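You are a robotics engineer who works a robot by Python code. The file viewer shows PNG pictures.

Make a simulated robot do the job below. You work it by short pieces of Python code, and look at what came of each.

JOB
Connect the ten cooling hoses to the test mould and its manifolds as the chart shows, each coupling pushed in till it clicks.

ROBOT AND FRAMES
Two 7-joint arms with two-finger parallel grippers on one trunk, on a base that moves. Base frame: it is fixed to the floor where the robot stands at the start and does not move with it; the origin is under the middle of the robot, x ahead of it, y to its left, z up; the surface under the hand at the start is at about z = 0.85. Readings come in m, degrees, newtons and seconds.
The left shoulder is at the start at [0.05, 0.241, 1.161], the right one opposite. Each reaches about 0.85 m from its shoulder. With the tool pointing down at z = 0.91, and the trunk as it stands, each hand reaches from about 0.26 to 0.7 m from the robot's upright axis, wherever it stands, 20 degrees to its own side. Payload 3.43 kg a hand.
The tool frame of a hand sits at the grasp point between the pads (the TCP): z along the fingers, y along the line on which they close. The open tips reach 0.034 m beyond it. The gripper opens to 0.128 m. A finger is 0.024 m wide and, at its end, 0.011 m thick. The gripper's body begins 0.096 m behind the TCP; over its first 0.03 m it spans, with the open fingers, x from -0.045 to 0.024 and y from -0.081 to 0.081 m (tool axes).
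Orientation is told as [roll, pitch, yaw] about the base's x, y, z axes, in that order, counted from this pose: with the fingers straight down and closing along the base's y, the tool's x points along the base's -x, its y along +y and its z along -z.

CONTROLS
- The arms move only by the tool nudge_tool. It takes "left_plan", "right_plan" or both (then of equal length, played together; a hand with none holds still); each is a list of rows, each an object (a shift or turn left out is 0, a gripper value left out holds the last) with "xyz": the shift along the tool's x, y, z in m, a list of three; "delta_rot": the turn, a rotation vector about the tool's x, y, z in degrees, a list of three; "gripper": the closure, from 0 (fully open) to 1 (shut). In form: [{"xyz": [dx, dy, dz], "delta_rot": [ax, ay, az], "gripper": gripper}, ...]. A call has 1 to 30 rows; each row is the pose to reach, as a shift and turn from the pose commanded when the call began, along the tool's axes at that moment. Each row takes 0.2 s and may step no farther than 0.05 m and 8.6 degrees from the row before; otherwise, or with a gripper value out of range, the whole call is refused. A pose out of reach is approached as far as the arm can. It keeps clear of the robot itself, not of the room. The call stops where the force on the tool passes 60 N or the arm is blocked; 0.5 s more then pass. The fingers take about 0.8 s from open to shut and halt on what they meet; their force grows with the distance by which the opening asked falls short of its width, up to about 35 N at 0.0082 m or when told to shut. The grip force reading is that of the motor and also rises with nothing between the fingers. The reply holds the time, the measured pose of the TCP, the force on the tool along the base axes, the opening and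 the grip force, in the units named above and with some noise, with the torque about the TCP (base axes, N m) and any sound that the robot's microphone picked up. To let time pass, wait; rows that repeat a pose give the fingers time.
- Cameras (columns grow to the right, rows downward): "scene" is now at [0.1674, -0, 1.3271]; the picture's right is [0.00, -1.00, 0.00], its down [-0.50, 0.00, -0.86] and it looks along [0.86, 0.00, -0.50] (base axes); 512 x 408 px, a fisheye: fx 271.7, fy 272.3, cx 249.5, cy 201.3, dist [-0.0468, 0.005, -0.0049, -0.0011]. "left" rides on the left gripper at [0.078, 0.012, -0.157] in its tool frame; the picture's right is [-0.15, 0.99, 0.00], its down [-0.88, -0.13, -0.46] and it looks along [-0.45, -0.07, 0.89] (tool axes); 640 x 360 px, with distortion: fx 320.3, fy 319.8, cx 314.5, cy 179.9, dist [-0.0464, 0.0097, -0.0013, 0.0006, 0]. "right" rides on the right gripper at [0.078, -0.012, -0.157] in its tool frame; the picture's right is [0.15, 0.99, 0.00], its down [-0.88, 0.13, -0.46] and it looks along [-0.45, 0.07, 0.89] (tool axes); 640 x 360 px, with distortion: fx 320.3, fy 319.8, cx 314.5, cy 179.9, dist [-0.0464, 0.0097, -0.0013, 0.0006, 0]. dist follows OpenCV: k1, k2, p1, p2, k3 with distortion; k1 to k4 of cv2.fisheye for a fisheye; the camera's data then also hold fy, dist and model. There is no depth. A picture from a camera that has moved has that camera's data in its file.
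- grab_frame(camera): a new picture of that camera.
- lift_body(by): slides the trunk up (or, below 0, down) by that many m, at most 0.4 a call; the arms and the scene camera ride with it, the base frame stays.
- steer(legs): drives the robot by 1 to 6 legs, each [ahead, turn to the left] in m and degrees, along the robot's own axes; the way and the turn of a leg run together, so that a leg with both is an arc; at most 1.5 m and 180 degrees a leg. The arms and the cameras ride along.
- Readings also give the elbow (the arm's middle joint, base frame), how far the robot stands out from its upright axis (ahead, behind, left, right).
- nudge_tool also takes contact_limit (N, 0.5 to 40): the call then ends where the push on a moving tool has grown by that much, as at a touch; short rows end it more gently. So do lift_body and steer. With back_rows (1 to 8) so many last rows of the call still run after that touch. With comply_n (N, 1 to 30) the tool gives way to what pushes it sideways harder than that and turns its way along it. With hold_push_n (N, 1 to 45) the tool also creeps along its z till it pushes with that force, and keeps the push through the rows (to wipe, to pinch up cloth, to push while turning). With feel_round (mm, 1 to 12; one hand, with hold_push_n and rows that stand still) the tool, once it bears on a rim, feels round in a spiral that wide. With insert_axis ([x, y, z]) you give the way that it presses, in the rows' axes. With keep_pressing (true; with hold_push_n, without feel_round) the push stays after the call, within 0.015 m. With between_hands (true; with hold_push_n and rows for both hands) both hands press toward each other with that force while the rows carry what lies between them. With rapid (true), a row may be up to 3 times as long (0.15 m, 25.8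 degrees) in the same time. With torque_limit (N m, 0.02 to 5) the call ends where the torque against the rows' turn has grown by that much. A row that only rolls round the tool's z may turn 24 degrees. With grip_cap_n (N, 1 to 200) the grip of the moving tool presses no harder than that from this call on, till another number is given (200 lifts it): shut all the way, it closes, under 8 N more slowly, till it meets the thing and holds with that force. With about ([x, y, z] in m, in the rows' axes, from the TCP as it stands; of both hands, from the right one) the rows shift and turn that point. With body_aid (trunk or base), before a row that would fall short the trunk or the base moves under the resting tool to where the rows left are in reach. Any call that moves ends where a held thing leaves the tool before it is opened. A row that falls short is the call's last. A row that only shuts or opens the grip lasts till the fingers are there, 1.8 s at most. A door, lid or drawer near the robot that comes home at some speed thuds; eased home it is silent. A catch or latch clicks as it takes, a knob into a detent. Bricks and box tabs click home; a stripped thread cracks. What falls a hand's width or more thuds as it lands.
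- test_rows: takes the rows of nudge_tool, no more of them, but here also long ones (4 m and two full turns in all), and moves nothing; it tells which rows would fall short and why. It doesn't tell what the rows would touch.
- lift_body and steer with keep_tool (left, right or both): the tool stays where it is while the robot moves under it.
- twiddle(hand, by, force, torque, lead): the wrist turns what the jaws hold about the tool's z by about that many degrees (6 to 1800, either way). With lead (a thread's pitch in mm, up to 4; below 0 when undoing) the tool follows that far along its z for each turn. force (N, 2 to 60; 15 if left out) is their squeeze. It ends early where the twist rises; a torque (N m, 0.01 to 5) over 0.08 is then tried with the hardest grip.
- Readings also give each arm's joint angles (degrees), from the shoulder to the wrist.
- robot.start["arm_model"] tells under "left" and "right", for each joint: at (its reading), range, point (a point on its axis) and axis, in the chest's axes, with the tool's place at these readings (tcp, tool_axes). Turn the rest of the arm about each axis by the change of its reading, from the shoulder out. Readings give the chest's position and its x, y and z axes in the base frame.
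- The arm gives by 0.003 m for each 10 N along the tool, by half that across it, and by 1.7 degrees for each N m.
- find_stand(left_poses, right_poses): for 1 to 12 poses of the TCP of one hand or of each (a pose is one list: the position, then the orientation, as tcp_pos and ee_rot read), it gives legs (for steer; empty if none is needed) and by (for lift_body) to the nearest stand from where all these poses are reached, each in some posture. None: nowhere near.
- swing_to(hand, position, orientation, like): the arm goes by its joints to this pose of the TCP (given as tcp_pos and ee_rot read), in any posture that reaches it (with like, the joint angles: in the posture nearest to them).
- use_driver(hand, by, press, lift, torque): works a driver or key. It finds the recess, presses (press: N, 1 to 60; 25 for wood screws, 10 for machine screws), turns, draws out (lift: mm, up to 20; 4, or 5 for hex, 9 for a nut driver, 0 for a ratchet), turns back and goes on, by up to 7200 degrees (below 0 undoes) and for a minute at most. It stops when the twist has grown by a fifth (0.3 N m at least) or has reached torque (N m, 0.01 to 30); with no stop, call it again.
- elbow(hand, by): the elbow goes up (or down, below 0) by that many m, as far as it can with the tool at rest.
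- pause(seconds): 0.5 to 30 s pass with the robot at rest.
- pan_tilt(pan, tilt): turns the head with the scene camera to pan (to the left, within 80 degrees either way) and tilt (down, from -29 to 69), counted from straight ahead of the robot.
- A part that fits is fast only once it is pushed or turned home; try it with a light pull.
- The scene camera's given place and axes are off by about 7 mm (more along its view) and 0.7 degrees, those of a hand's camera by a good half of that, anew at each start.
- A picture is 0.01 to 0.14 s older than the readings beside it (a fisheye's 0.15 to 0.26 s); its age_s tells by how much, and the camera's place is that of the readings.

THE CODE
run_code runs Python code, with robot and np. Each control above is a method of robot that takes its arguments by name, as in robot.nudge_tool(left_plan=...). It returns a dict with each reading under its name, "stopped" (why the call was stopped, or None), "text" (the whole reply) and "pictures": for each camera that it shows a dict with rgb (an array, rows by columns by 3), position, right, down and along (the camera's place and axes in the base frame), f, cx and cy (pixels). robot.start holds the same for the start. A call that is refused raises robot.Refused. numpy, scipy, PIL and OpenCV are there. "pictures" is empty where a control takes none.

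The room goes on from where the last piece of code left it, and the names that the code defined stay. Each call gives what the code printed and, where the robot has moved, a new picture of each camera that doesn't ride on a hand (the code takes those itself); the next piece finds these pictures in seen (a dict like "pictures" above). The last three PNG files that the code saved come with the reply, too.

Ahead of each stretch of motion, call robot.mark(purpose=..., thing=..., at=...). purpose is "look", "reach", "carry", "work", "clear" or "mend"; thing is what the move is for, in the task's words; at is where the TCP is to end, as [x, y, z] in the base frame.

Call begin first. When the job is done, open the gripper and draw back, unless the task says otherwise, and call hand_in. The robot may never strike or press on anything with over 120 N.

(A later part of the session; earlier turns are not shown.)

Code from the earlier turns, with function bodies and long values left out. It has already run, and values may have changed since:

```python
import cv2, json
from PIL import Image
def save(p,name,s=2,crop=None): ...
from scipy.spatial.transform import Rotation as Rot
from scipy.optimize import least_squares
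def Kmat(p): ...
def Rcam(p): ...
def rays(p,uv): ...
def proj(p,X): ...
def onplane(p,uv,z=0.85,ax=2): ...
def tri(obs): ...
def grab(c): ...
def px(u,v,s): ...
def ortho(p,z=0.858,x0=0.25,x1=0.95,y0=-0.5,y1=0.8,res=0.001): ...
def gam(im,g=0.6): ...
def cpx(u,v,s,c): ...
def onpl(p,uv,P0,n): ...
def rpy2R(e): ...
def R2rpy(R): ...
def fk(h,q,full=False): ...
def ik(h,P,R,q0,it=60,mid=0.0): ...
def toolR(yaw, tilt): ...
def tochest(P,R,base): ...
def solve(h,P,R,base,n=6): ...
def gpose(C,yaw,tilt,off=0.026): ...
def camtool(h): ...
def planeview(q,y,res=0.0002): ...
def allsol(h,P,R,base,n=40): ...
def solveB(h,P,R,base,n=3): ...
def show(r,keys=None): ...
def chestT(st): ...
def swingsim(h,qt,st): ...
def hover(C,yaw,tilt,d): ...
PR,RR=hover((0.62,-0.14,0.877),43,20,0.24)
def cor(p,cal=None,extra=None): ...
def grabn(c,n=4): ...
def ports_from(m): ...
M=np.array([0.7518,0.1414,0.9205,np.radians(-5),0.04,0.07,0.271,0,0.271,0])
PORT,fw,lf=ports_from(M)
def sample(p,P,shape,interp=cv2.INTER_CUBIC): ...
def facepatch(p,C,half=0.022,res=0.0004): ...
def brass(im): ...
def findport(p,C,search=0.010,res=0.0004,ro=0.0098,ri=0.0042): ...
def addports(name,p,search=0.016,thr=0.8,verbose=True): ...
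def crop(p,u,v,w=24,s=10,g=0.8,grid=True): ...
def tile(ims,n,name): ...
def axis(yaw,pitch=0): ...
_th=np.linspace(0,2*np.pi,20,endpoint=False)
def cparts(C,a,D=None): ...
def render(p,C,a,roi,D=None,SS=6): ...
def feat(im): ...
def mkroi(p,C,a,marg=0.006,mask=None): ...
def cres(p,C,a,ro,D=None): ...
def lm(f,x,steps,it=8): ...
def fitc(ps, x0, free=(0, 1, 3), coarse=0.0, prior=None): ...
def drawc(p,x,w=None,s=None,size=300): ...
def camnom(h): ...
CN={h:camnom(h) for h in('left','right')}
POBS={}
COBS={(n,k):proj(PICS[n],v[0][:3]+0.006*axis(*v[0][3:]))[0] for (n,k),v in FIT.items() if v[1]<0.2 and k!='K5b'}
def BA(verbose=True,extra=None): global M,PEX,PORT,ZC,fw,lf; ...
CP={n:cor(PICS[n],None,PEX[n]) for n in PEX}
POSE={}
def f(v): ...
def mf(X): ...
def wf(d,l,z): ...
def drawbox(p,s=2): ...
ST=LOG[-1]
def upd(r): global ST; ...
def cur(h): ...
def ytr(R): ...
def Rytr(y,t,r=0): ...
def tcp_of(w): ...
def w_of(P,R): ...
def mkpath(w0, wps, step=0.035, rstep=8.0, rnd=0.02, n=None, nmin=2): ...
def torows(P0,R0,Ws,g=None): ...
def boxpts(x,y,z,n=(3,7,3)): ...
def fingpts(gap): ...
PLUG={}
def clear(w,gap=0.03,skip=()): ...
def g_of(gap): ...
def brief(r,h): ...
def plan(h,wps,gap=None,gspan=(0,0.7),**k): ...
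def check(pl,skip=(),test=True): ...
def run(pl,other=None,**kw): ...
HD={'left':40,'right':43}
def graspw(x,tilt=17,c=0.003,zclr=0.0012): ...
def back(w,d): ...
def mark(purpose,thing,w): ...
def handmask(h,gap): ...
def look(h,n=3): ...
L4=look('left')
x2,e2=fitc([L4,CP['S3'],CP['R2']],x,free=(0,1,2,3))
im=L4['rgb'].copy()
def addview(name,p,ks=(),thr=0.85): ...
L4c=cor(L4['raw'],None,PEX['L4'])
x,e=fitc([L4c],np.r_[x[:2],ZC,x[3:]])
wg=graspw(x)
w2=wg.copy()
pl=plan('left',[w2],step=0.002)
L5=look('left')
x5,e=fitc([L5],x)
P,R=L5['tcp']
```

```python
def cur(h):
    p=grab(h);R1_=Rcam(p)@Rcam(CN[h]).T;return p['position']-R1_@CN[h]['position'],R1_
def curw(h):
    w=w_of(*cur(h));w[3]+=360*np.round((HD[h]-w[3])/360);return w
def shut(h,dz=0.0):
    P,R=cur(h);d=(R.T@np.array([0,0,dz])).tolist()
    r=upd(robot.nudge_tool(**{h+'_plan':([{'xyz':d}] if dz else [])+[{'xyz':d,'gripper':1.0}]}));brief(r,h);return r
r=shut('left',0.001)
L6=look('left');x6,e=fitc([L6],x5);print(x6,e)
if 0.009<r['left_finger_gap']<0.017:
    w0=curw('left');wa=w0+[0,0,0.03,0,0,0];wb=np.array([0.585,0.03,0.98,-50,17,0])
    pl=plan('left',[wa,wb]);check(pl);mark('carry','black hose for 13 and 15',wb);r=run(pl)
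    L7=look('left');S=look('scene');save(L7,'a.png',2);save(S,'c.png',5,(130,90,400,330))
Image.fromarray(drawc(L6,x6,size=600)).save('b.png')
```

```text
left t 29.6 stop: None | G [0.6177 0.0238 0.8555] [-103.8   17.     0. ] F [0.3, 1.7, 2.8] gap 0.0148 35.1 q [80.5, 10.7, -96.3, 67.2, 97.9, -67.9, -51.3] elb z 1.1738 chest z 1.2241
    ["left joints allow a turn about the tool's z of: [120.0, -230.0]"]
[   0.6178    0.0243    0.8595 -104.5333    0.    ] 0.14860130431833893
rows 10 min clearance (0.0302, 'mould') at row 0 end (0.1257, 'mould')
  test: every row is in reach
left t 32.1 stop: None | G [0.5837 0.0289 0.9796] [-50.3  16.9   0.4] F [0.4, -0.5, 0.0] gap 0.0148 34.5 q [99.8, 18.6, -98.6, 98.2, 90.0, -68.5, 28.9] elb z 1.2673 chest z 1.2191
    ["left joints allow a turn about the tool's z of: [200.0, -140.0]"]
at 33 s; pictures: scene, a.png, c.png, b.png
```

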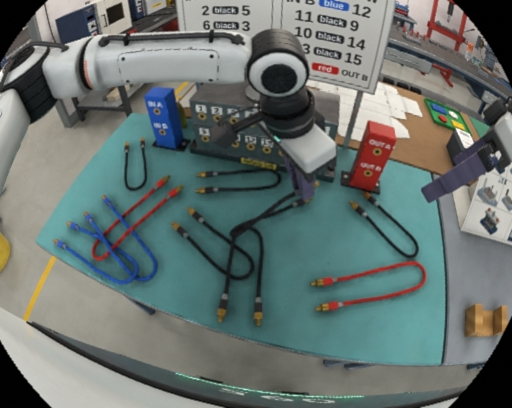

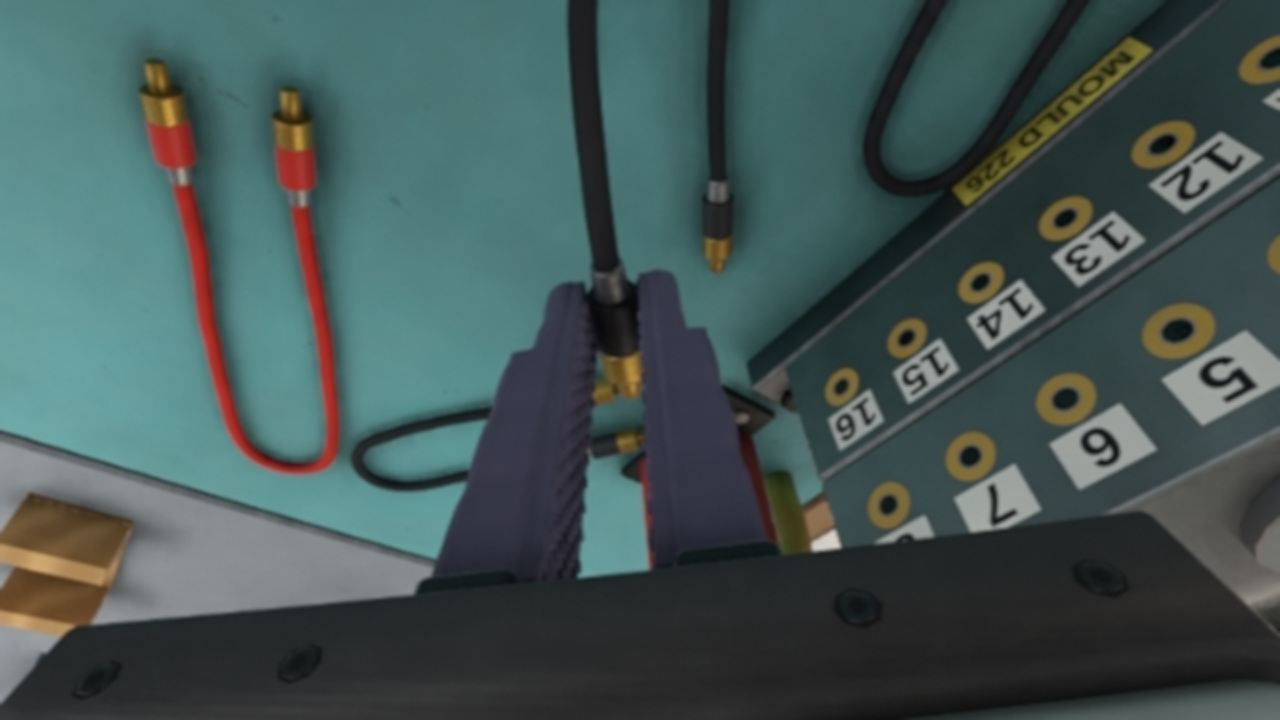

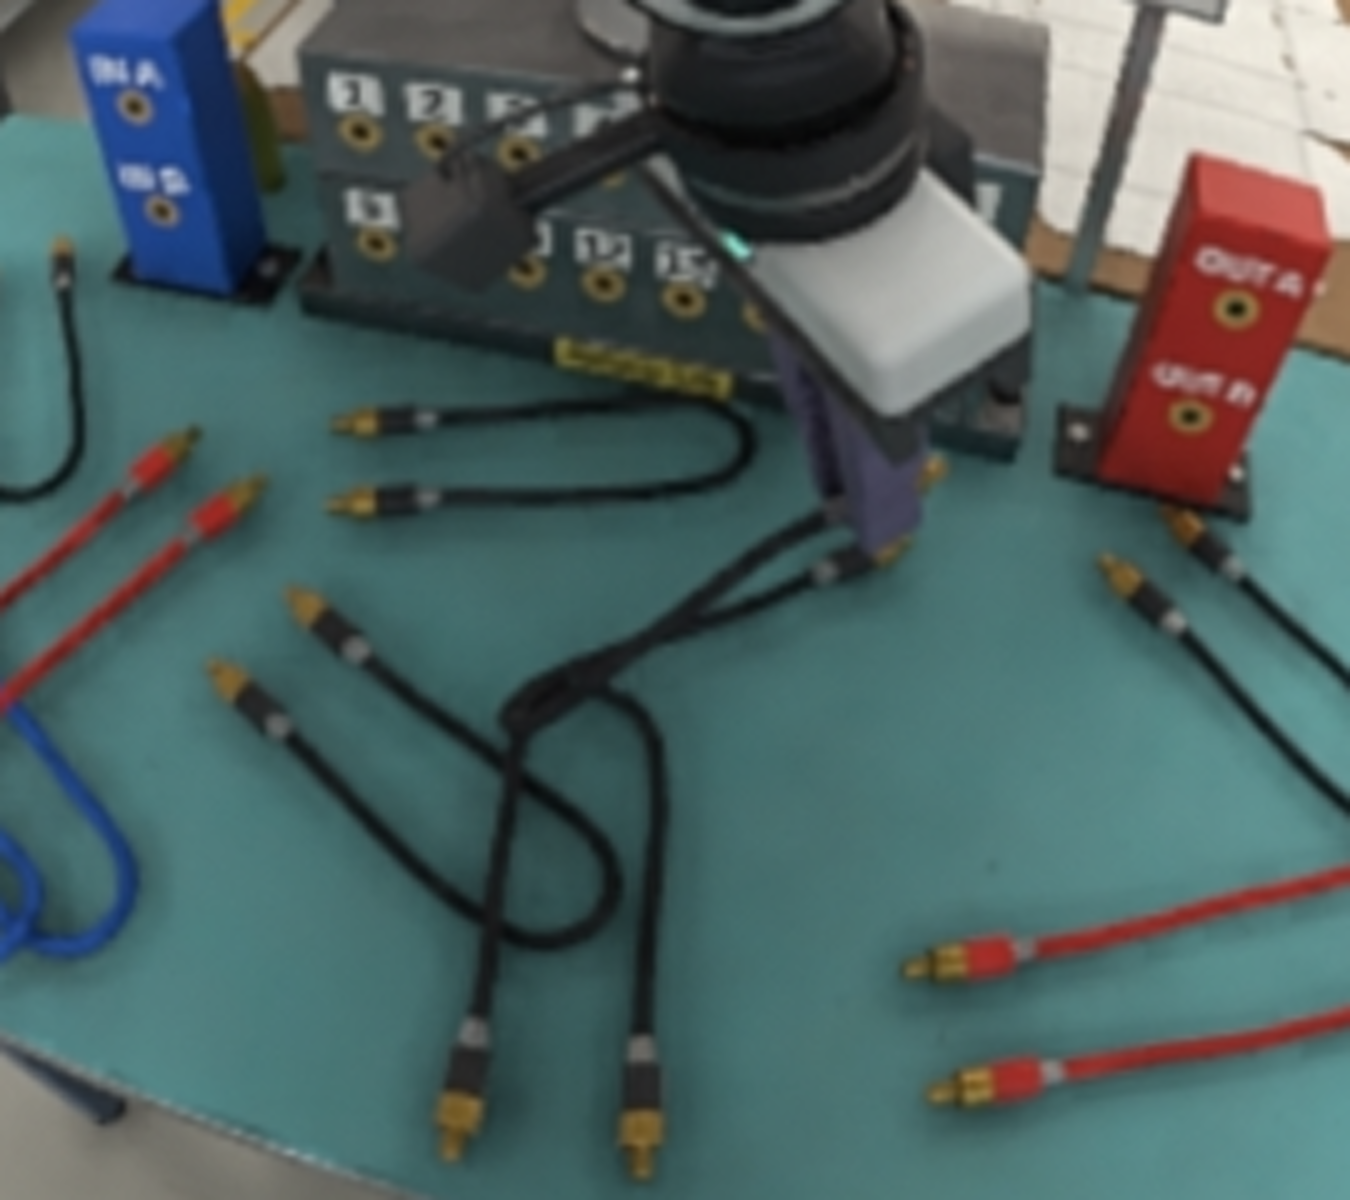

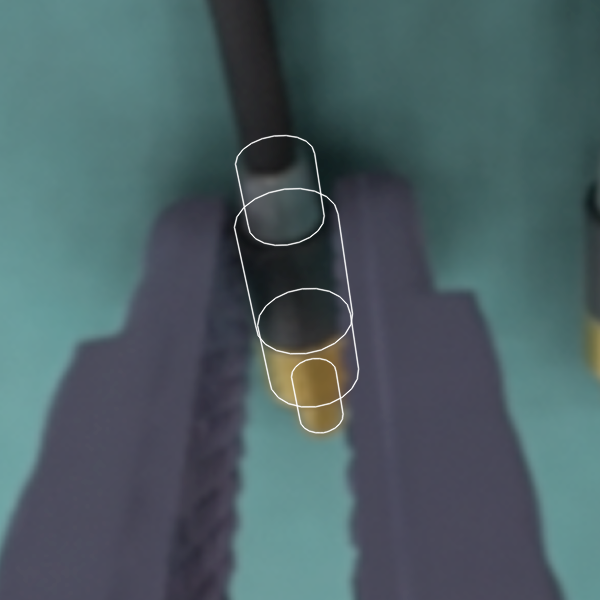

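```python
def tooltocam(p):
    # the picture with its pose expressed in a level frame tied to the hand (tool at heading 0, tilt 17, grip point at the origin)
    q=cor(dict(CN[p['cam']]));q['rgb']=p['rgb'];q['mask']=p.get('mask');return q
def inframe(q,P,R):
    o=dict(q);o['position']=P+R@q['position'];Rc=R@Rcam(q);o['right'],o['down'],o['along']=Rc.T;return o
def slim(p):
    q=cor(CN[p['cam']]);m=np.zeros((360,640),np.uint8);gap=p['gap']
    for s in(-1,1):
        U=proj(q,boxpts((-0.012,0.012),(s*(gap/2+0.0012),s*(gap/2+0.02)),(-0.09,0.034),(2,2,5)));cv2.fillConvexPoly(m,cv2.convexHull(U.round().astype(np.int32)),1)
    return cv2.dilate(m,np.ones((3,3),np.uint8))>0
def heldfit(p,x0,tilt=17,sig=(0.002,0.001,4.0)):
    # x0: coupling pose in the level hand frame [along, side, up, yaw, pitch]
    q=inframe(tooltocam(p),*tcp_of([0,0,0,0,tilt,0]));q['mask']=slim(p)
    pr=lambda y:0.25*np.array([(y[0]-x0[0])/sig[0],(y[1]-x0[1])/0.0007,(y[2]-x0[2])/sig[1],(y[3]-x0[3])/1.0,(y[4]-x0[4])/sig[2]])
    x,e=fitc([q],x0,free=(0,1,2,3,4),prior=pr);return x,e,q
def tohand(x,w):
    Rz=Rot.from_euler('z',w[3],degrees=True).as_matrix();return np.r_[Rz.T@(x[:3]-w[:3]),0,x[4]]
w6=w_of(*L6['tcp']);print(w6,w_of(*L7['tcp']))
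w6c=w_of(L6['raw']['position']-Rcam(L6['raw'])@Rcam(CN['left']).T@CN['left']['position'],Rcam(L6['raw'])@Rcam(CN['left']).T)
h0=tohand(x6,w6c);print(h0)
a6,e,q6=heldfit(L6,h0,sig=(0.002,0.0002,0.3));print(a6,e)
a7,e,q7=heldfit(L7,a6);print(a7,e)
Bx=onplane(L7,[px(718,218,2)],ZC)[0];xb,e=fitc([L7],np.r_[Bx,-55,0],coarse=0.003);print('B',xb,e,mf(xb[:3]))
xb2,e=fitc([L7,S],xb,free=(0,1,2,3,4));print(xb2,e)
tile([drawc(q6,a6,size=500),drawc(q7,a6,size=500),drawc(q7,a7,size=500)],3,'b.png')
```

```text
[   0.6168    0.0228    0.856  -103.7865   17.1113   -0.064 ] [  0.5821   0.0297   0.9799 -50.2245  16.9838   0.2506]
[-0.0017  0.0006  0.0035  0.      0.    ]
[-0.0025  0.0006  0.0041 -0.6337  0.9081] 0.16112643526660744
[ 0.0019 -0.0002 -0.0006 -0.4675  3.4448] 0.23437096806823973
B [  0.6482   0.0256   0.8595 -53.2898   0.    ] 0.07219808390721245 [[-0.0911 -0.1223  0.8595]]
[  0.6483   0.0256   0.8595 -53.2862  -0.3299] 0.09327454873939989
at 33 s; pictures: b.png
```

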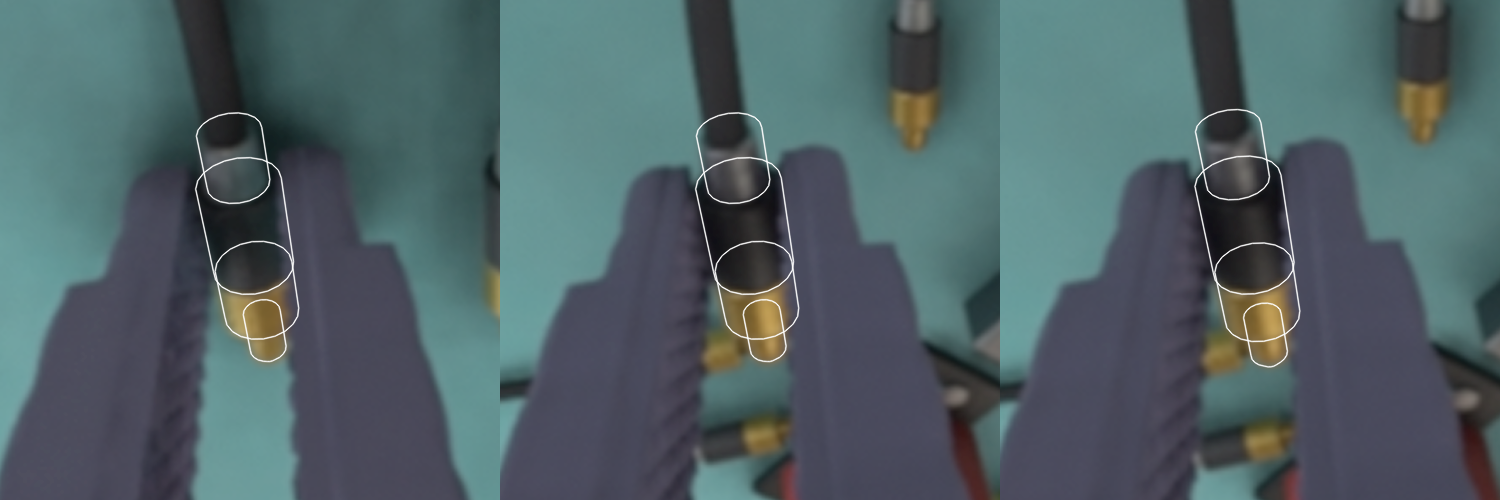

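```python
INH={'left':np.array([-0.0017,0.0004,0.0035,0,0])};TILT={'left':17,'right':17}
YAW=np.degrees(M[3])
def portw(h,k,stand,dl=0,dz=0):
    # grip point for the nose standing 'stand' before the face (negative: inside)
    i=INH[h];C=PORT[k]-(0.034+stand)*fw+dl*lf+[0,0,dz]
    return np.r_[C-i[0]*fw-i[1]*lf-[0,0,i[2]],np.degrees(M[3]),TILT[h],0]
def heldpose(h,w=None):
    w=curw(h) if w is None else w;i=INH[h];Rh=Rytr(*w[3:6])@Rytr(0,TILT[h]).T
    C=w[:3]+Rh@i[:3];a=Rh@axis(i[3],i[4]);return np.r_[C,np.degrees(np.arctan2(a[1],a[0])),np.degrees(np.arcsin(a[2]))]
def portoff(p,k,verbose=True):
    out=[]
    for kk,C in PORT.items():
        if kk in PLUG or np.linalg.norm(C-PORT[k])>0.15: continue
        u=proj(p,C)[0].round().astype(int);rad=int(0.011*320/np.linalg.norm(C-p['position']))
        if not(rad<u[0]<640-rad and rad<u[1]<360-rad) or p['mask'][u[1]-rad:u[1]+rad,u[0]-rad:u[0]+rad].any(): continue
        X,sc=findport(p,C,0.005)
        if sc>0.85: out.append((kk,(X-C)@lf,(X-C)[2]))
    if verbose: print('socket offsets mm',[(a,round(b*1000,1),round(c_*1000,1)) for a,b,c_ in out])
    return np.median([o[1:] for o in out],0) if out else np.zeros(2)
def portview(h,p,k,name='b.png'):
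    x=heldpose(h);size=700;w=60;o=drawc(p,x,w=w,size=size);u,v=proj(p,x[:3]+0.006*axis(*x[3:]))[0];s=size/(2*w)
    for rr in(0.0042,0.0098):
        Q=(proj(p,PORT[k]+rr*(np.cos(_th)[:,None]*lf+np.sin(_th)[:,None]*np.array([0,0,1.])))-[u-w,v-w])*s
        cv2.polylines(o,[(Q*16).round().astype(np.int32)],True,(0,255,255),1,cv2.LINE_AA,4)
    im=cv2.resize(p['rgb'],(1244,700),interpolation=cv2.INTER_CUBIC)
    Image.fromarray(np.hstack([im[:,170:1070],o])).save(name)
addview('L7',L7,['R1a','R1b'])
ws=portw('left',15,0.012);wv=portw('left',15,0.06,dz=0.012)
pl=plan('left',[wv,ws]);check(pl);mark('carry','black hose to socket 15',ws);r=run(pl)
L8=look('left');print(portoff(L8,15),'nose',mf(heldpose('left')[:3]+0.034*fw)-mf(PORT[15]));portview('left',L8,15)
```

```text
L7 [12, 13, 5, 14, 6, 15, 7, 16] ['R1a', 'R1b']
rows 10 min clearance (0.0319, 'mould') at row 9 end (0.0319, 'mould')
  test: every row is in reach
left t 36.0 stop: None | G [0.6987 0.0439 0.9132] [-4.7 17.1  0. ] F [0.0, 0.1, -0.9] gap 0.0148 35.4 q [92.9, 4.5, -104.3, 68.8, 82.5, -69.2, 61.6] elb z 1.2303 chest z 1.2185
    ["left joints allow a turn about the tool's z of: [230.0, -110.0]"]
socket offsets mm [(12, np.float64(0.6), np.float64(-0.1)), (13, np.float64(0.3), np.float64(-0.2))]
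[ 0.0004 -0.0002] nose [[-0.0108 -0.0001  0.0024]]
at 36 s; pictures: scene, b.png
```

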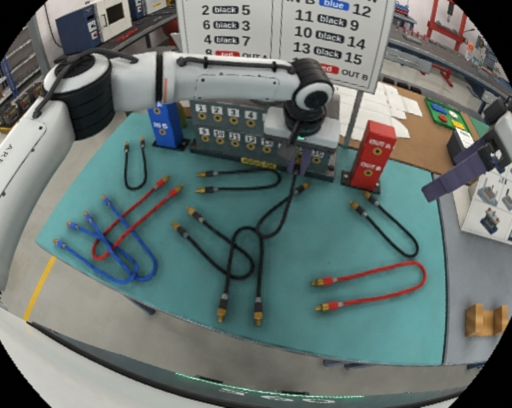

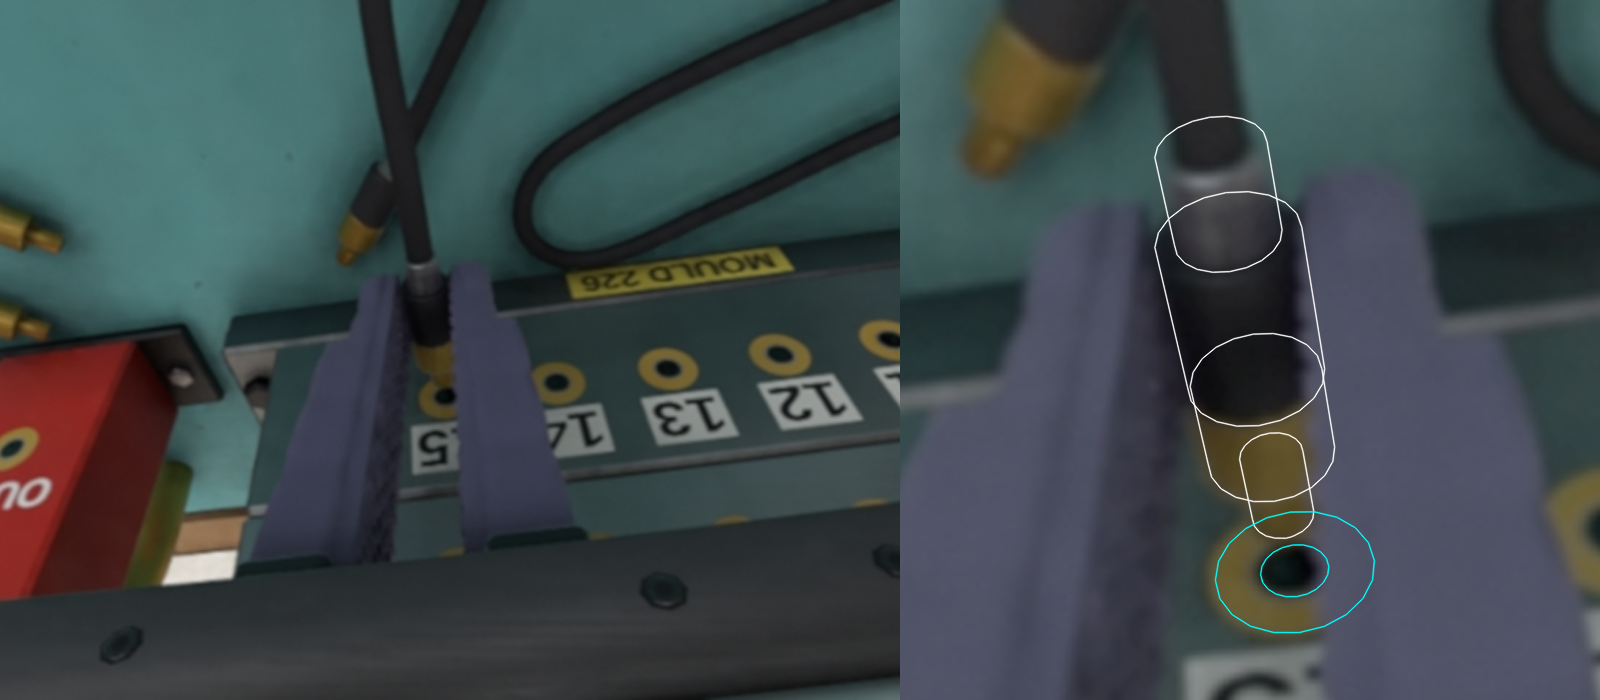

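```python
def nose(h,k):
    x=heldpose(h);return (mf(x[:3]+0.034*axis(*x[3:]))-mf(PORT[k]))[0]
def push(h,k,off=(0,0),over=0.004,limit=18,step=0.002):
    P0,R0=cur(h);n0=nose(h,k);st=-n0[0]
    w0=curw(h);wa=portw(h,k,min(0.005,st-0.002),*off);Ws=[]
    m=max(1,int(np.ceil((st-0.005)/0.004)))
    for i in range(m): Ws.append(w0+(wa-w0)*min(1,(i+1)/m))
    s=min(0.005,st-0.002)
    while s>-0.012-over+1e-6:
        s=max(s-step,-0.012-over);Ws.append(portw(h,k,s,*off))
    r=upd(robot.nudge_tool(**{h+'_plan':torows(P0,R0,Ws)},contact_limit=limit));brief(r,h)
    F=np.array(r[h+'_ft_force']);print('nose vs socket mm',(nose(h,k)*1000).round(1),'F d,l,z',np.round([F@fw,F@lf,F[2]],1),'torque',r[h+'_torque']);return r
print(w_of(*L8['tcp']))
mark('work','push coupling into socket 15',portw('left',15,-0.012))
r=push('left',15,off=(0.0002,-0.0002))
L9=look('left');portoff(L9,15);portview('left',L9,15)
```

```text
[ 0.6979  0.0431  0.915  -4.7249 17.4139 -0.0125]
left t 39.2 stop: stopped in row 10 (left hand): the force on the tool changed by as much as was asked; the commanded pose now lies on the row's line, as far along as the tool got | G [0.7071 0.0428 0.9099] [-5.3 15.6  0.1] F [-4.2, 0.3, -1.0] gap 0.0148 34.7 q [91.3, 2.3, -103.1, 62.5, 84.0, -70.2, 56.4] elb z 1.2194 chest z 1.2184
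    ["left joints allow a turn about the tool's z of: [230.0, -110.0]", "stopped in row 10 (left hand): the force on the tool changed by as much as was asked; the commanded pose now lies on the row's line, as far along as the tool got"]
nose vs socket mm [ 0.6 -0.9 -2.9] F d,l,z [-4.2 -0.1 -1. ] torque [0.04, 0.08, -0.01]
socket offsets mm [(12, np.float64(-0.5), np.float64(1.4)), (13, np.float64(-0.5), np.float64(1.5))]
at 39 s; pictures: scene, b.png
```

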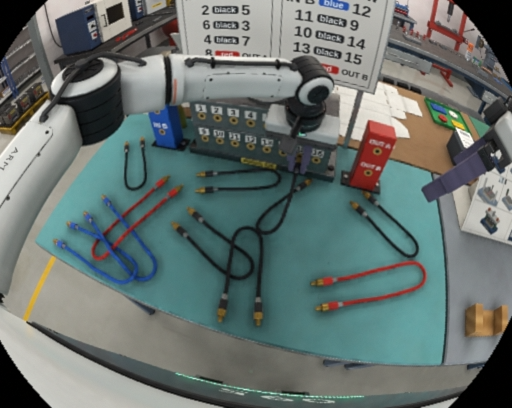

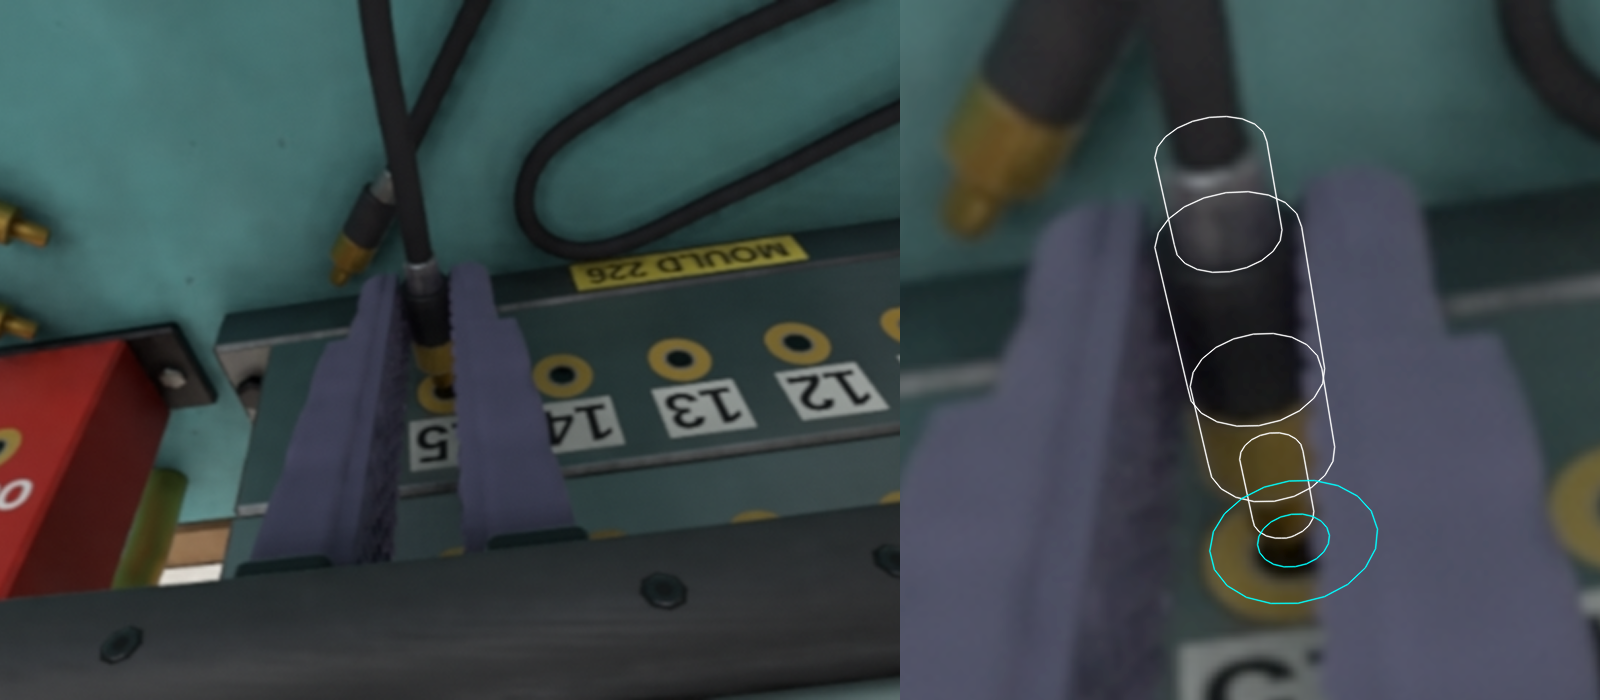

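```python
def rawtcp(raw):
    R_=Rcam(raw)@Rcam(CN[raw['cam']]).T;return raw['position']-R_@CN[raw['cam']]['position'],R_
def sockets(p,maxd=0.3,thr=0.85):
    out={};H,W=p['rgb'].shape[:2]
    for kk,C in PORT.items():
        dist=np.linalg.norm(C-p['position'])
        if kk in PLUG or dist>0.42 or (C-p['position'])@p['along']<0.5*dist: continue
        U=proj(p,C+0.0105*(np.cos(_th)[:,None]*lf+np.sin(_th)[:,None]*np.array([0,0,1.]))).round().astype(int)
        if U.min()<0 or U[:,0].max()>=W or U[:,1].max()>=H or ('mask' in p and p['mask'][U[:,1],U[:,0]].any()): continue
        X,sc=findport(p,C,0.005)
        if sc>thr: out[kk]=proj(p,X)[0]
    return out
def pnp(p,verbose=True,sp=0.0012,sr=0.2):
    ob=sockets(p);ks=list(ob)
    if not ks: return p,np.zeros(6)
    def mv(e):
        q=dict(p);q['position']=p['position']+e[:3];R_=Rot.from_rotvec(e[3:]).as_matrix()@Rcam(p);q['right'],q['down'],q['along']=R_.T;return q
    f=lambda e:np.r_[((proj(mv(e),[PORT[k] for k in ks])-[ob[k] for k in ks])/0.2).ravel(),e[:3]/sp,e[3:]/np.radians(sr)]
    s=least_squares(f,np.zeros(6),x_scale=0.001,loss='soft_l1',f_scale=2);q=mv(s.x)
    P,R=p['tcp'];dR=Rot.from_rotvec(s.x[3:]).as_matrix();q['tcp']=(q['position']+dR@(P-p['position']),dR@R)
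    if verbose: print('pnp',ks,'res',np.abs(s.fun[:-6]).max().round(1)*0.2,'shift mm',(s.x[:3]*1000).round(1),np.degrees(s.x[3:]).round(2),'G shift',((w_of(*q['tcp'])-w_of(P,R))[:3]*1000).round(1))
    return q,s.x
def handmask(h,gap):
    q=cor(CN[h]);m=np.zeros((360,640),np.uint8)
    for s in(-1,1):
        for t,z in((0.010,(-0.03,0.034)),(0.016,(-0.096,-0.012))):
            U=proj(q,boxpts((-0.012,0.012),(s*(gap/2+0.0005),s*(gap/2+t)),z,(2,2,5)));cv2.fillConvexPoly(m,cv2.convexHull(U.round().astype(np.int32)),1)
    pl=np.array([(0,345),(40,312),(575,255),(640,312),(640,360),(0,360)]) if h=='left' else np.array([(0,290),(80,238),(590,290),(640,340),(640,360),(0,360)])
    cv2.fillPoly(m,[pl.astype(np.int32)],1)
    return cv2.dilate(m,np.ones((3,3),np.uint8))>0
for nm,p in (('L7',L7),('L8',L8),('L9',L9)):
    p['mask']=handmask('left',p['gap']);p['tcp']=rawtcp(p['raw']);q,e=pnp(p);x=heldpose('left',w_of(*q['tcp']))
    print(nm,w_of(*p['tcp']),w_of(*q['tcp']),'nose',(mf(x[:3]+0.034*axis(*x[3:]))-mf(PORT[15]))*1000)
r=upd(robot.pause(seconds=0.5));brief(r,'left');print(curw('left'),r['chest axes'],r['chest position'])
```

```text
pnp [12, 13, 5, 14, 6, 15, 7, 16, 8] res 0.12 shift mm [ 1.9 -1.1 -0.3] [ 0.03 -0.09 -0.01] G shift [ 2.1 -1.1 -0.2]
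L7 [  0.5822   0.0297   0.9799 -50.21    16.9802   0.252 ] [  0.5843   0.0287   0.9797 -50.2174  17.0178   0.341 ] nose [[-131.9738  -47.4364   67.0187]]
pnp [10, 11, 3, 12, 13] res 0.08000000000000002 shift mm [ 1.3  0.1 -0.6] [-0.02  0.06 -0.01] G shift [ 1.1  0.  -0.8]
L8 [ 0.6979  0.0431  0.9151 -4.7152 17.4147 -0.0204] [ 0.699   0.0431  0.9143 -4.7242 17.3595 -0.049 ] nose [[-9.6643  0.2295  1.8204]]
pnp [10, 11, 12, 13] res 0.06 shift mm [-0.3  0.3 -0.9] [ 0.1   0.08 -0.09] G shift [-0.6  0.3 -1.1]
L9 [ 0.7091  0.0414  0.9104 -5.1483 15.8417  0.0351] [ 0.7085  0.0417  0.9093 -5.2387 15.7529  0.125 ] nose [[ 0.0086 -0.6363 -4.0446]]
left t 39.7 stop: None | G [0.7071 0.0429 0.91  ] [-5.4 16.4  0. ] F [-2.9, 1.6, -1.5] gap 0.0148 35.4 q [91.5, 2.9, -103.3, 64.0, 83.2, -69.4, 57.5] elb z 1.2224 chest z 1.2185
[ 0.7089  0.0418  0.9102 -5.25   16.5646 -0.0933] [[0.9998, 0.0217, 0.0002], [-0.0217, 0.9998, -0.0001], [-0.0002, 0.0001, 1.0]] [0.1075, 0.0469, 1.2185]
at 40 s; pictures: scene
```

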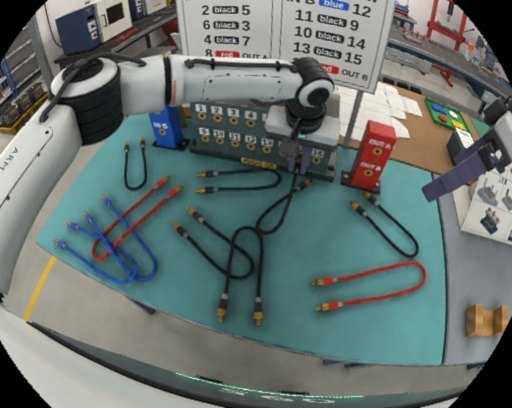

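```python
def meas(h):
    a=w_of(*cur(h));b=w_of(np.array(ST[h+'_tcp_pos']),rpy2R(ST[h+'_ee_rot']));b[3]+=360*np.round((a[3]-b[3])/360)
    w=(a+b)/2;w[3]+=360*np.round((HD[h]-w[3])/360);return w
def look(h,n=3,fix=True,verbose=True):
    p=grabn(h,n)
    if h!='scene':
        p['mask']=handmask(h,ST[h+'_finger_gap']);p['tcp']=rawtcp(p);p['gap']=ST[h+'_finger_gap']
    p['raw']=dict(p);q=cor(p)
    if h!='scene' and fix: q,_=pnp(q,verbose)
    if h!='scene':
        w=w_of(*q['tcp']);w[3]+=360*np.round((HD[h]-w[3])/360);q['w']=w
    return q
Lx=look('left');print(Lx['w'],meas('left'))
CMD={'left':(Lx['w']*2+meas('left'))/3,'right':w_of(PR,RR)};CMD['left'][:3]+=0.0005*fw
print(CMD,meas('right'))
def plan(h,wps,gap=None,gspan=(0,0.7),hold=0,**k):
    w0=CMD[h].copy();wps=[np.r_[w,0][:6].astype(float) for w in wps]
    Ws=mkpath(w0,wps,**k);n=len(Ws);g=None;g0=ST[h+'_finger_gap'];gaps=np.full(n,g0)
    if gap is not None:
        fr=np.clip((np.arange(1,n+1)/n-gspan[0])/(gspan[1]-gspan[0]),0,1);gaps=g0+(gap-g0)*fr
        g=[g_of(x) if f_>0 else None for x,f_ in zip(gaps,fr)]
    if hold: Ws=np.r_[Ws,[Ws[-1]]*hold];gaps=np.r_[gaps,[gaps[-1]]*hold];g=None if g is None else g+[g[-1]]*hold
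    P0,R0=tcp_of(w0);return dict(h=h,P0=P0,R0=R0,Ws=Ws,g=g,gaps=gaps)
def rawplan(h,Ws,g=None):
    P0,R0=tcp_of(CMD[h]);return dict(h=h,P0=P0,R0=R0,Ws=np.array(Ws),g=g,gaps=np.full(len(Ws),ST[h+'_finger_gap']))
def resync(h,Ws,w0):
    # after a stop the aim lies on the rows' line, as far along as the tool got
    m=meas(h);W=np.r_[[w0],Ws];g=np.linspace(0,len(W)-1,len(W)*40);D=np.stack([np.interp(g,np.arange(len(W)),W[:,i]) for i in range(6)],1)
    i=np.argmin(np.linalg.norm((D-m)*[1,1,1,0.001,0.001,0.001],axis=1));CMD[h]=D[i];print('   resync',h,D[i],'meas-cmd',(m-D[i]).round(4))
def run(pl,other=None,**kw):
    n=len(pl['Ws']);cuts=[0,n] if n<=30 else [0,n//2,n];qs=[q for q in (pl,other) if q]
    for a,b in zip(cuts[:-1],cuts[1:]):
        args={q['h']+'_plan':torows(*tcp_of(CMD[q['h']]),q['Ws'][a:b],None if q['g'] is None else q['g'][a:b]) for q in qs}
        r=upd(robot.nudge_tool(**args,**kw))
        for q in qs:
            h=q['h'];HD[h]=q['Ws'][b-1][3]
            if r['stopped']: resync(h,q['Ws'][a:b],CMD[h]);HD[h]=CMD[h][3]
            else: CMD[h]=q['Ws'][b-1].copy()
        if r['stopped']: break
    for q in qs: brief(r,q['h'])
    return r
def brief(r,h):
    m=meas(h);F=np.array(r[h+'_ft_force'])
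    print(h,'t',r['time'],'| G',m[:3].round(4),m[3:].round(1),'err mm',((m-CMD[h])[:3]*1000).round(1),(m-CMD[h])[3:].round(1),'F dlz',np.round([F@fw,F@lf,F[2]],1),'gap',r[h+'_finger_gap'],r[h+'_finger_force'],'q',np.round(r[h+'_joint angles']).astype(int).tolist(),'elb z %.2f'%r[h+'_elbow'][2])
    known=('left_','right_','time:','trunk','robot x','stands','chest','head ','left joints','right joints')
    ex=[l for l in r['text'].split('\n') if not l.startswith(known)]
    if ex: print('   ',ex)
def nose(h,k,w=None):
    x=heldpose(h,meas(h) if w is None else w);return (mf(x[:3]+0.034*axis(*x[3:]))-mf(PORT[k]))[0]
def push(h,k,off=(0,0),over=0.004,limit=18,step=0.002,pre=()):
    Ws=list(pre);s=-nose(h,k,Ws[-1] if Ws else CMD[h])[0]
    while s>-0.012-over+1e-6:
        s=max(s-(0.004 if s>0.0075 else step),-0.012-over);Ws.append(portw(h,k,s,*off))
    r=run(rawplan(h,Ws),contact_limit=limit);print('   nose vs socket mm',(nose(h,k)*1000).round(1),'torque',r[h+'_torque']);return r
def portview(h,p,k,name='b.png'):
    x=heldpose(h,p['w']);size=600;w=55;o=drawc(p,x,w=w,size=size);u,v=proj(p,x[:3]+0.006*axis(*x[3:]))[0];s=size/(2*w)
    for rr in(0.0042,0.0098):
        Q=(proj(p,PORT[k]+rr*(np.cos(_th)[:,None]*lf+np.sin(_th)[:,None]*np.array([0,0,1.])))-[u-w,v-w])*s
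        cv2.polylines(o,[(Q*16).round().astype(np.int32)],True,(0,255,255),1,cv2.LINE_AA,4)
    im=cv2.resize(p['rgb'],(1067,600),interpolation=cv2.INTER_CUBIC)
    Image.fromarray(np.hstack([gam(im[:,33:1033],0.8),o])).save(name);print('   by picture: nose vs socket mm',(nose(h,k,p['w'])*1000).round(1),'angles',(p['w'][3:]-[np.degrees(M[3]),TILT[h],0]).round(1))
mark('mend','coupling that met the rim of socket 15',portw('left',15,-0.012))
w1=CMD['left'].copy();w1[:3]-=0.003*fw
r=push('left',15,pre=[w1,portw('left',15,0.004),portw('left',15,0.004)])
L10=look('left');portview('left',L10,15)
```

```text
pnp [10, 11, 12, 13] res 0.04000000000000001 shift mm [-0.1  0.1 -0.7] [ 0.02  0.06 -0.05] G shift [-0.3  0.1 -0.9]
[ 0.7086  0.0418  0.9093 -5.2972 16.4998 -0.077 ] [ 0.708   0.0423  0.9101 -5.325  16.4823 -0.0466]
{'left': array([ 0.7089,  0.0419,  0.9095, -5.3065, 16.494 , -0.0669]), 'right': array([ 0.5612, -0.1948,  1.0978, 43.    , 20.    ,  0.    ])} [ 0.561  -0.1949  1.0987 42.9489 20.1178 -0.1417]
left t 42.7 | G [0.7197 0.0421 0.9144] [-4.8 16.1  0.1] err mm [-4.9  1.3  1.7] [ 0.2 -0.9  0.1] F dlz [-11.3   0.    0. ] gap 0.0148 34.6 q [91, 1, -102, 58, 84, -70, 54] elb z 1.22
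    ['heard: snap']
   nose vs socket mm [11.1  1.   1.2] torque [0.04, 0.3, 0.09]
pnp [10, 11, 12, 13] res 0.06 shift mm [ 0.4 -0.7 -0.4] [-0.06 -0.   -0.08] G shift [ 0.4 -1.1 -0.4]
   by picture: nose vs socket mm [11.4  0.1  1.1] angles [ 0.2 -0.8  0.1]
at 43 s; pictures: scene, b.png
```

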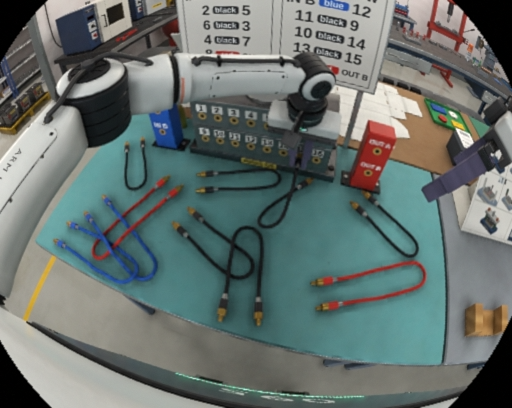

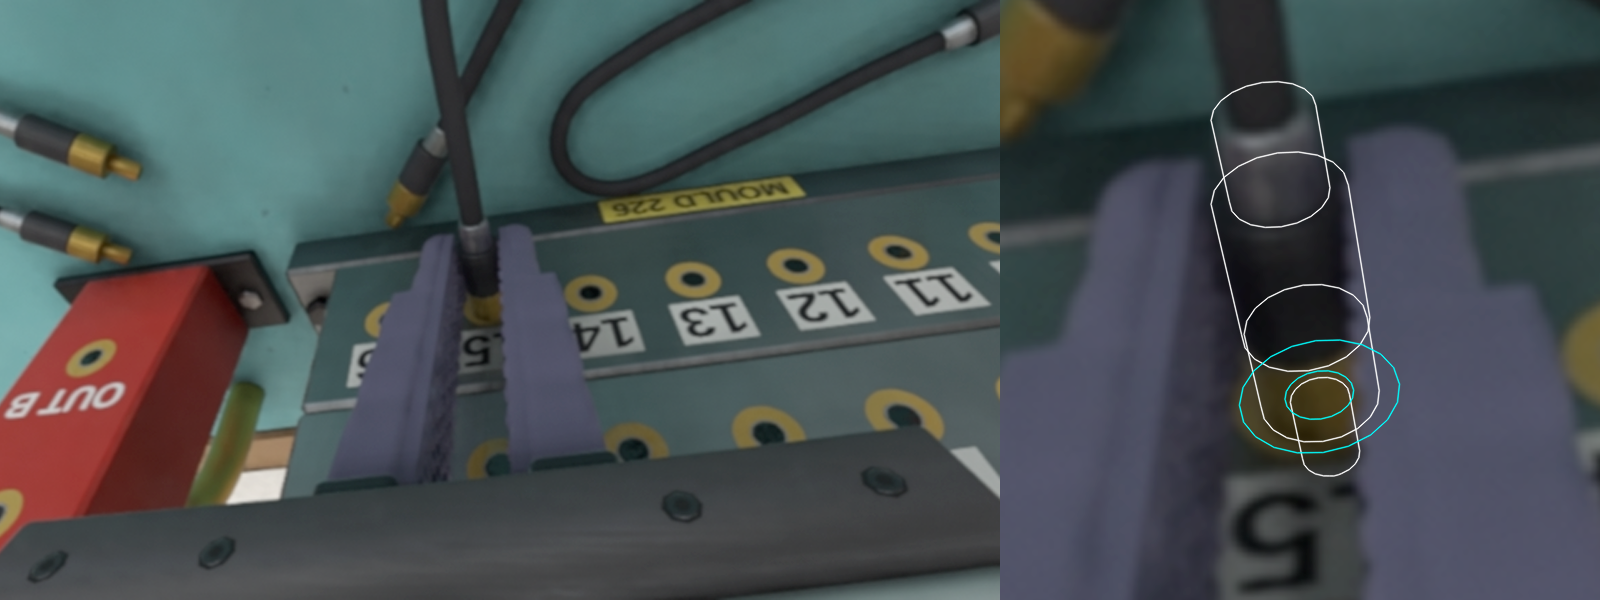

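```python
def pull(h,k,d=0.0028):
    ws=meas(h);wn=CMD[h].copy();wn[:3]+=((ws[:3]-wn[:3])@fw)*fw;wp=wn.copy();wp[:3]-=d*fw
    r=run(rawplan(h,[wn,wp,wp]));F=np.array(r[h+'_ft_force'])@fw;print('   pull %.1f N, nose'%F,(nose(h,k)*1000).round(1));return F,wn
mark('work','light pull on the coupling in socket 15',CMD['left'])
F,wn=pull('left',15)
L11=look('left');portview('left',L11,15)
```

```text
left t 43.8 | G [0.7194 0.0413 0.913 ] [-4.9 17.2 -0. ] err mm [ 2.5 -0.2  0.3] [ 0.2  0.2 -0. ] F dlz [ 2.8 -1.1 -1.4] gap 0.0148 35.0 q [91, 2, -102, 61, 83, -70, 56] elb z 1.22
   pull 2.8 N, nose [10.8  0.1  0.4]
pnp [11, 12, 13, 14] res 0.1 shift mm [0.3 0.1 0.7] [ 0.06 -0.08 -0.05] G shift [0.5 0.2 0.8]
   by picture: nose vs socket mm [11.8  0.3  0.7] angles [ 0.1  0.3 -0. ]
at 44 s; pictures: scene, b.png
```

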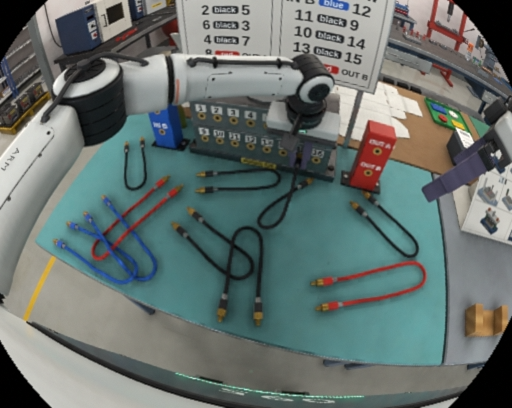

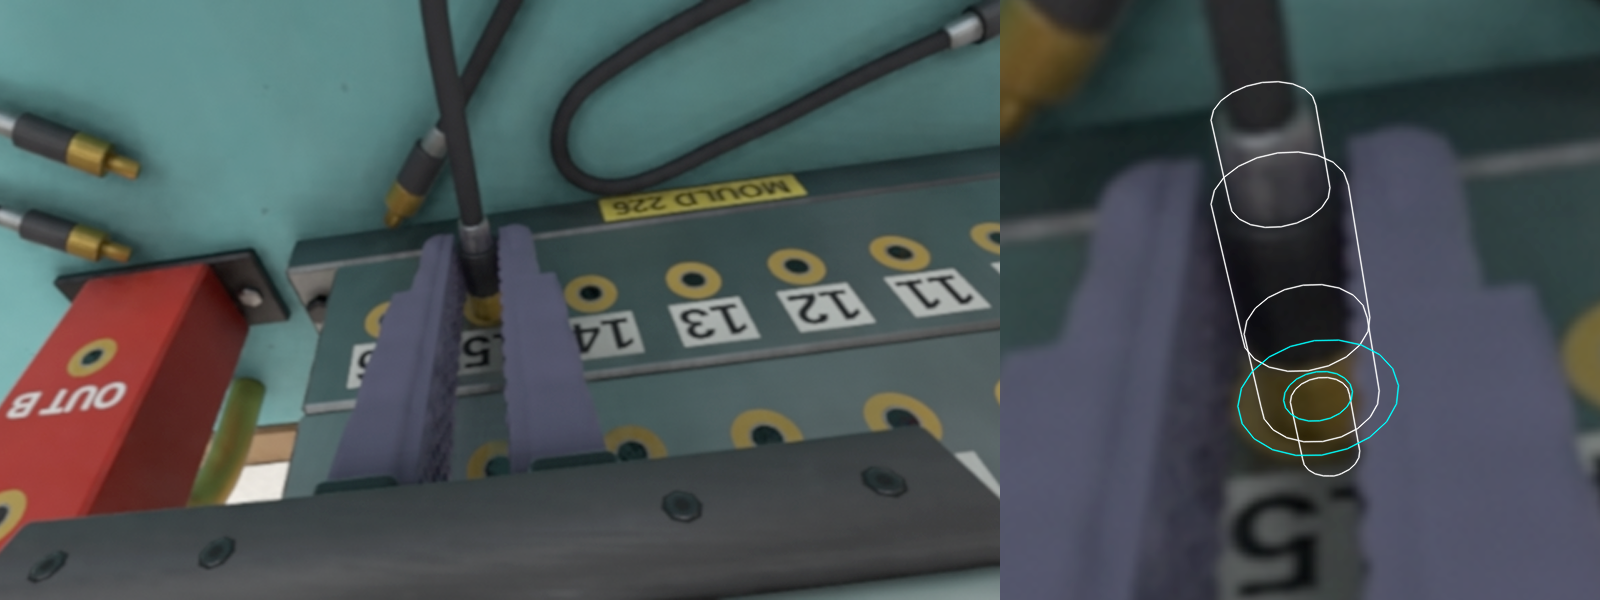

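```python
def release(h,k,wn,wps,gap=0.026,**kw):
    PLUG[k]=h
    run(rawplan(h,[wn,wn],[g_of(0.025),g_of(0.025)]))
    pl=plan(h,[back(wn,0.035)]+list(wps),gap=gap,gspan=(0.4,0.9),**kw);check(pl,skip=(k,),test=False);return run(pl)
wv=np.r_[wf(-0.11,-0.075,0.97),-15,10,0]
mark('clear','coupling in socket 15',wv)
r=release('left',15,wn,[wv],hold=1)
L12=look('left');S=look('scene');save(gam(L12['rgb'],0.8),'a.png',2);save(gam(S['rgb'],0.8),'c.png',7,(180,130,360,290))
```

```text
left t 44.9 | G [0.721  0.0423 0.9162] [-4.9 17.3 -0.1] err mm [1.4 1.  3.5] [ 0.1  0.3 -0.1] F dlz [0.6 0.3 0.5] gap 0.0248 0.0 q [91, 2, -102, 61, 83, -70, 56] elb z 1.22
rows 7 min clearance (0.0116, 'mould') at row 0 end (0.0937, 'mould')
left t 46.7 | G [0.6333 0.0754 0.9697] [-14.9  10.5   0.1] err mm [-0.1  1.  -0.3] [0.1 0.5 0.1] F dlz [-0.5 -0.5  0.1] gap 0.0259 0.1 q [99, 15, -99, 85, 90, -78, 54] elb z 1.26
pnp [9, 10, 2, 11, 3, 12, 13, 'OB'] res 0.1 shift mm [ 0.7  0.  -0. ] [ 0.05 -0.01 -0.07] G shift [ 0.7  0.1 -0. ]
at 47 s; pictures: scene, a.png, c.png
```

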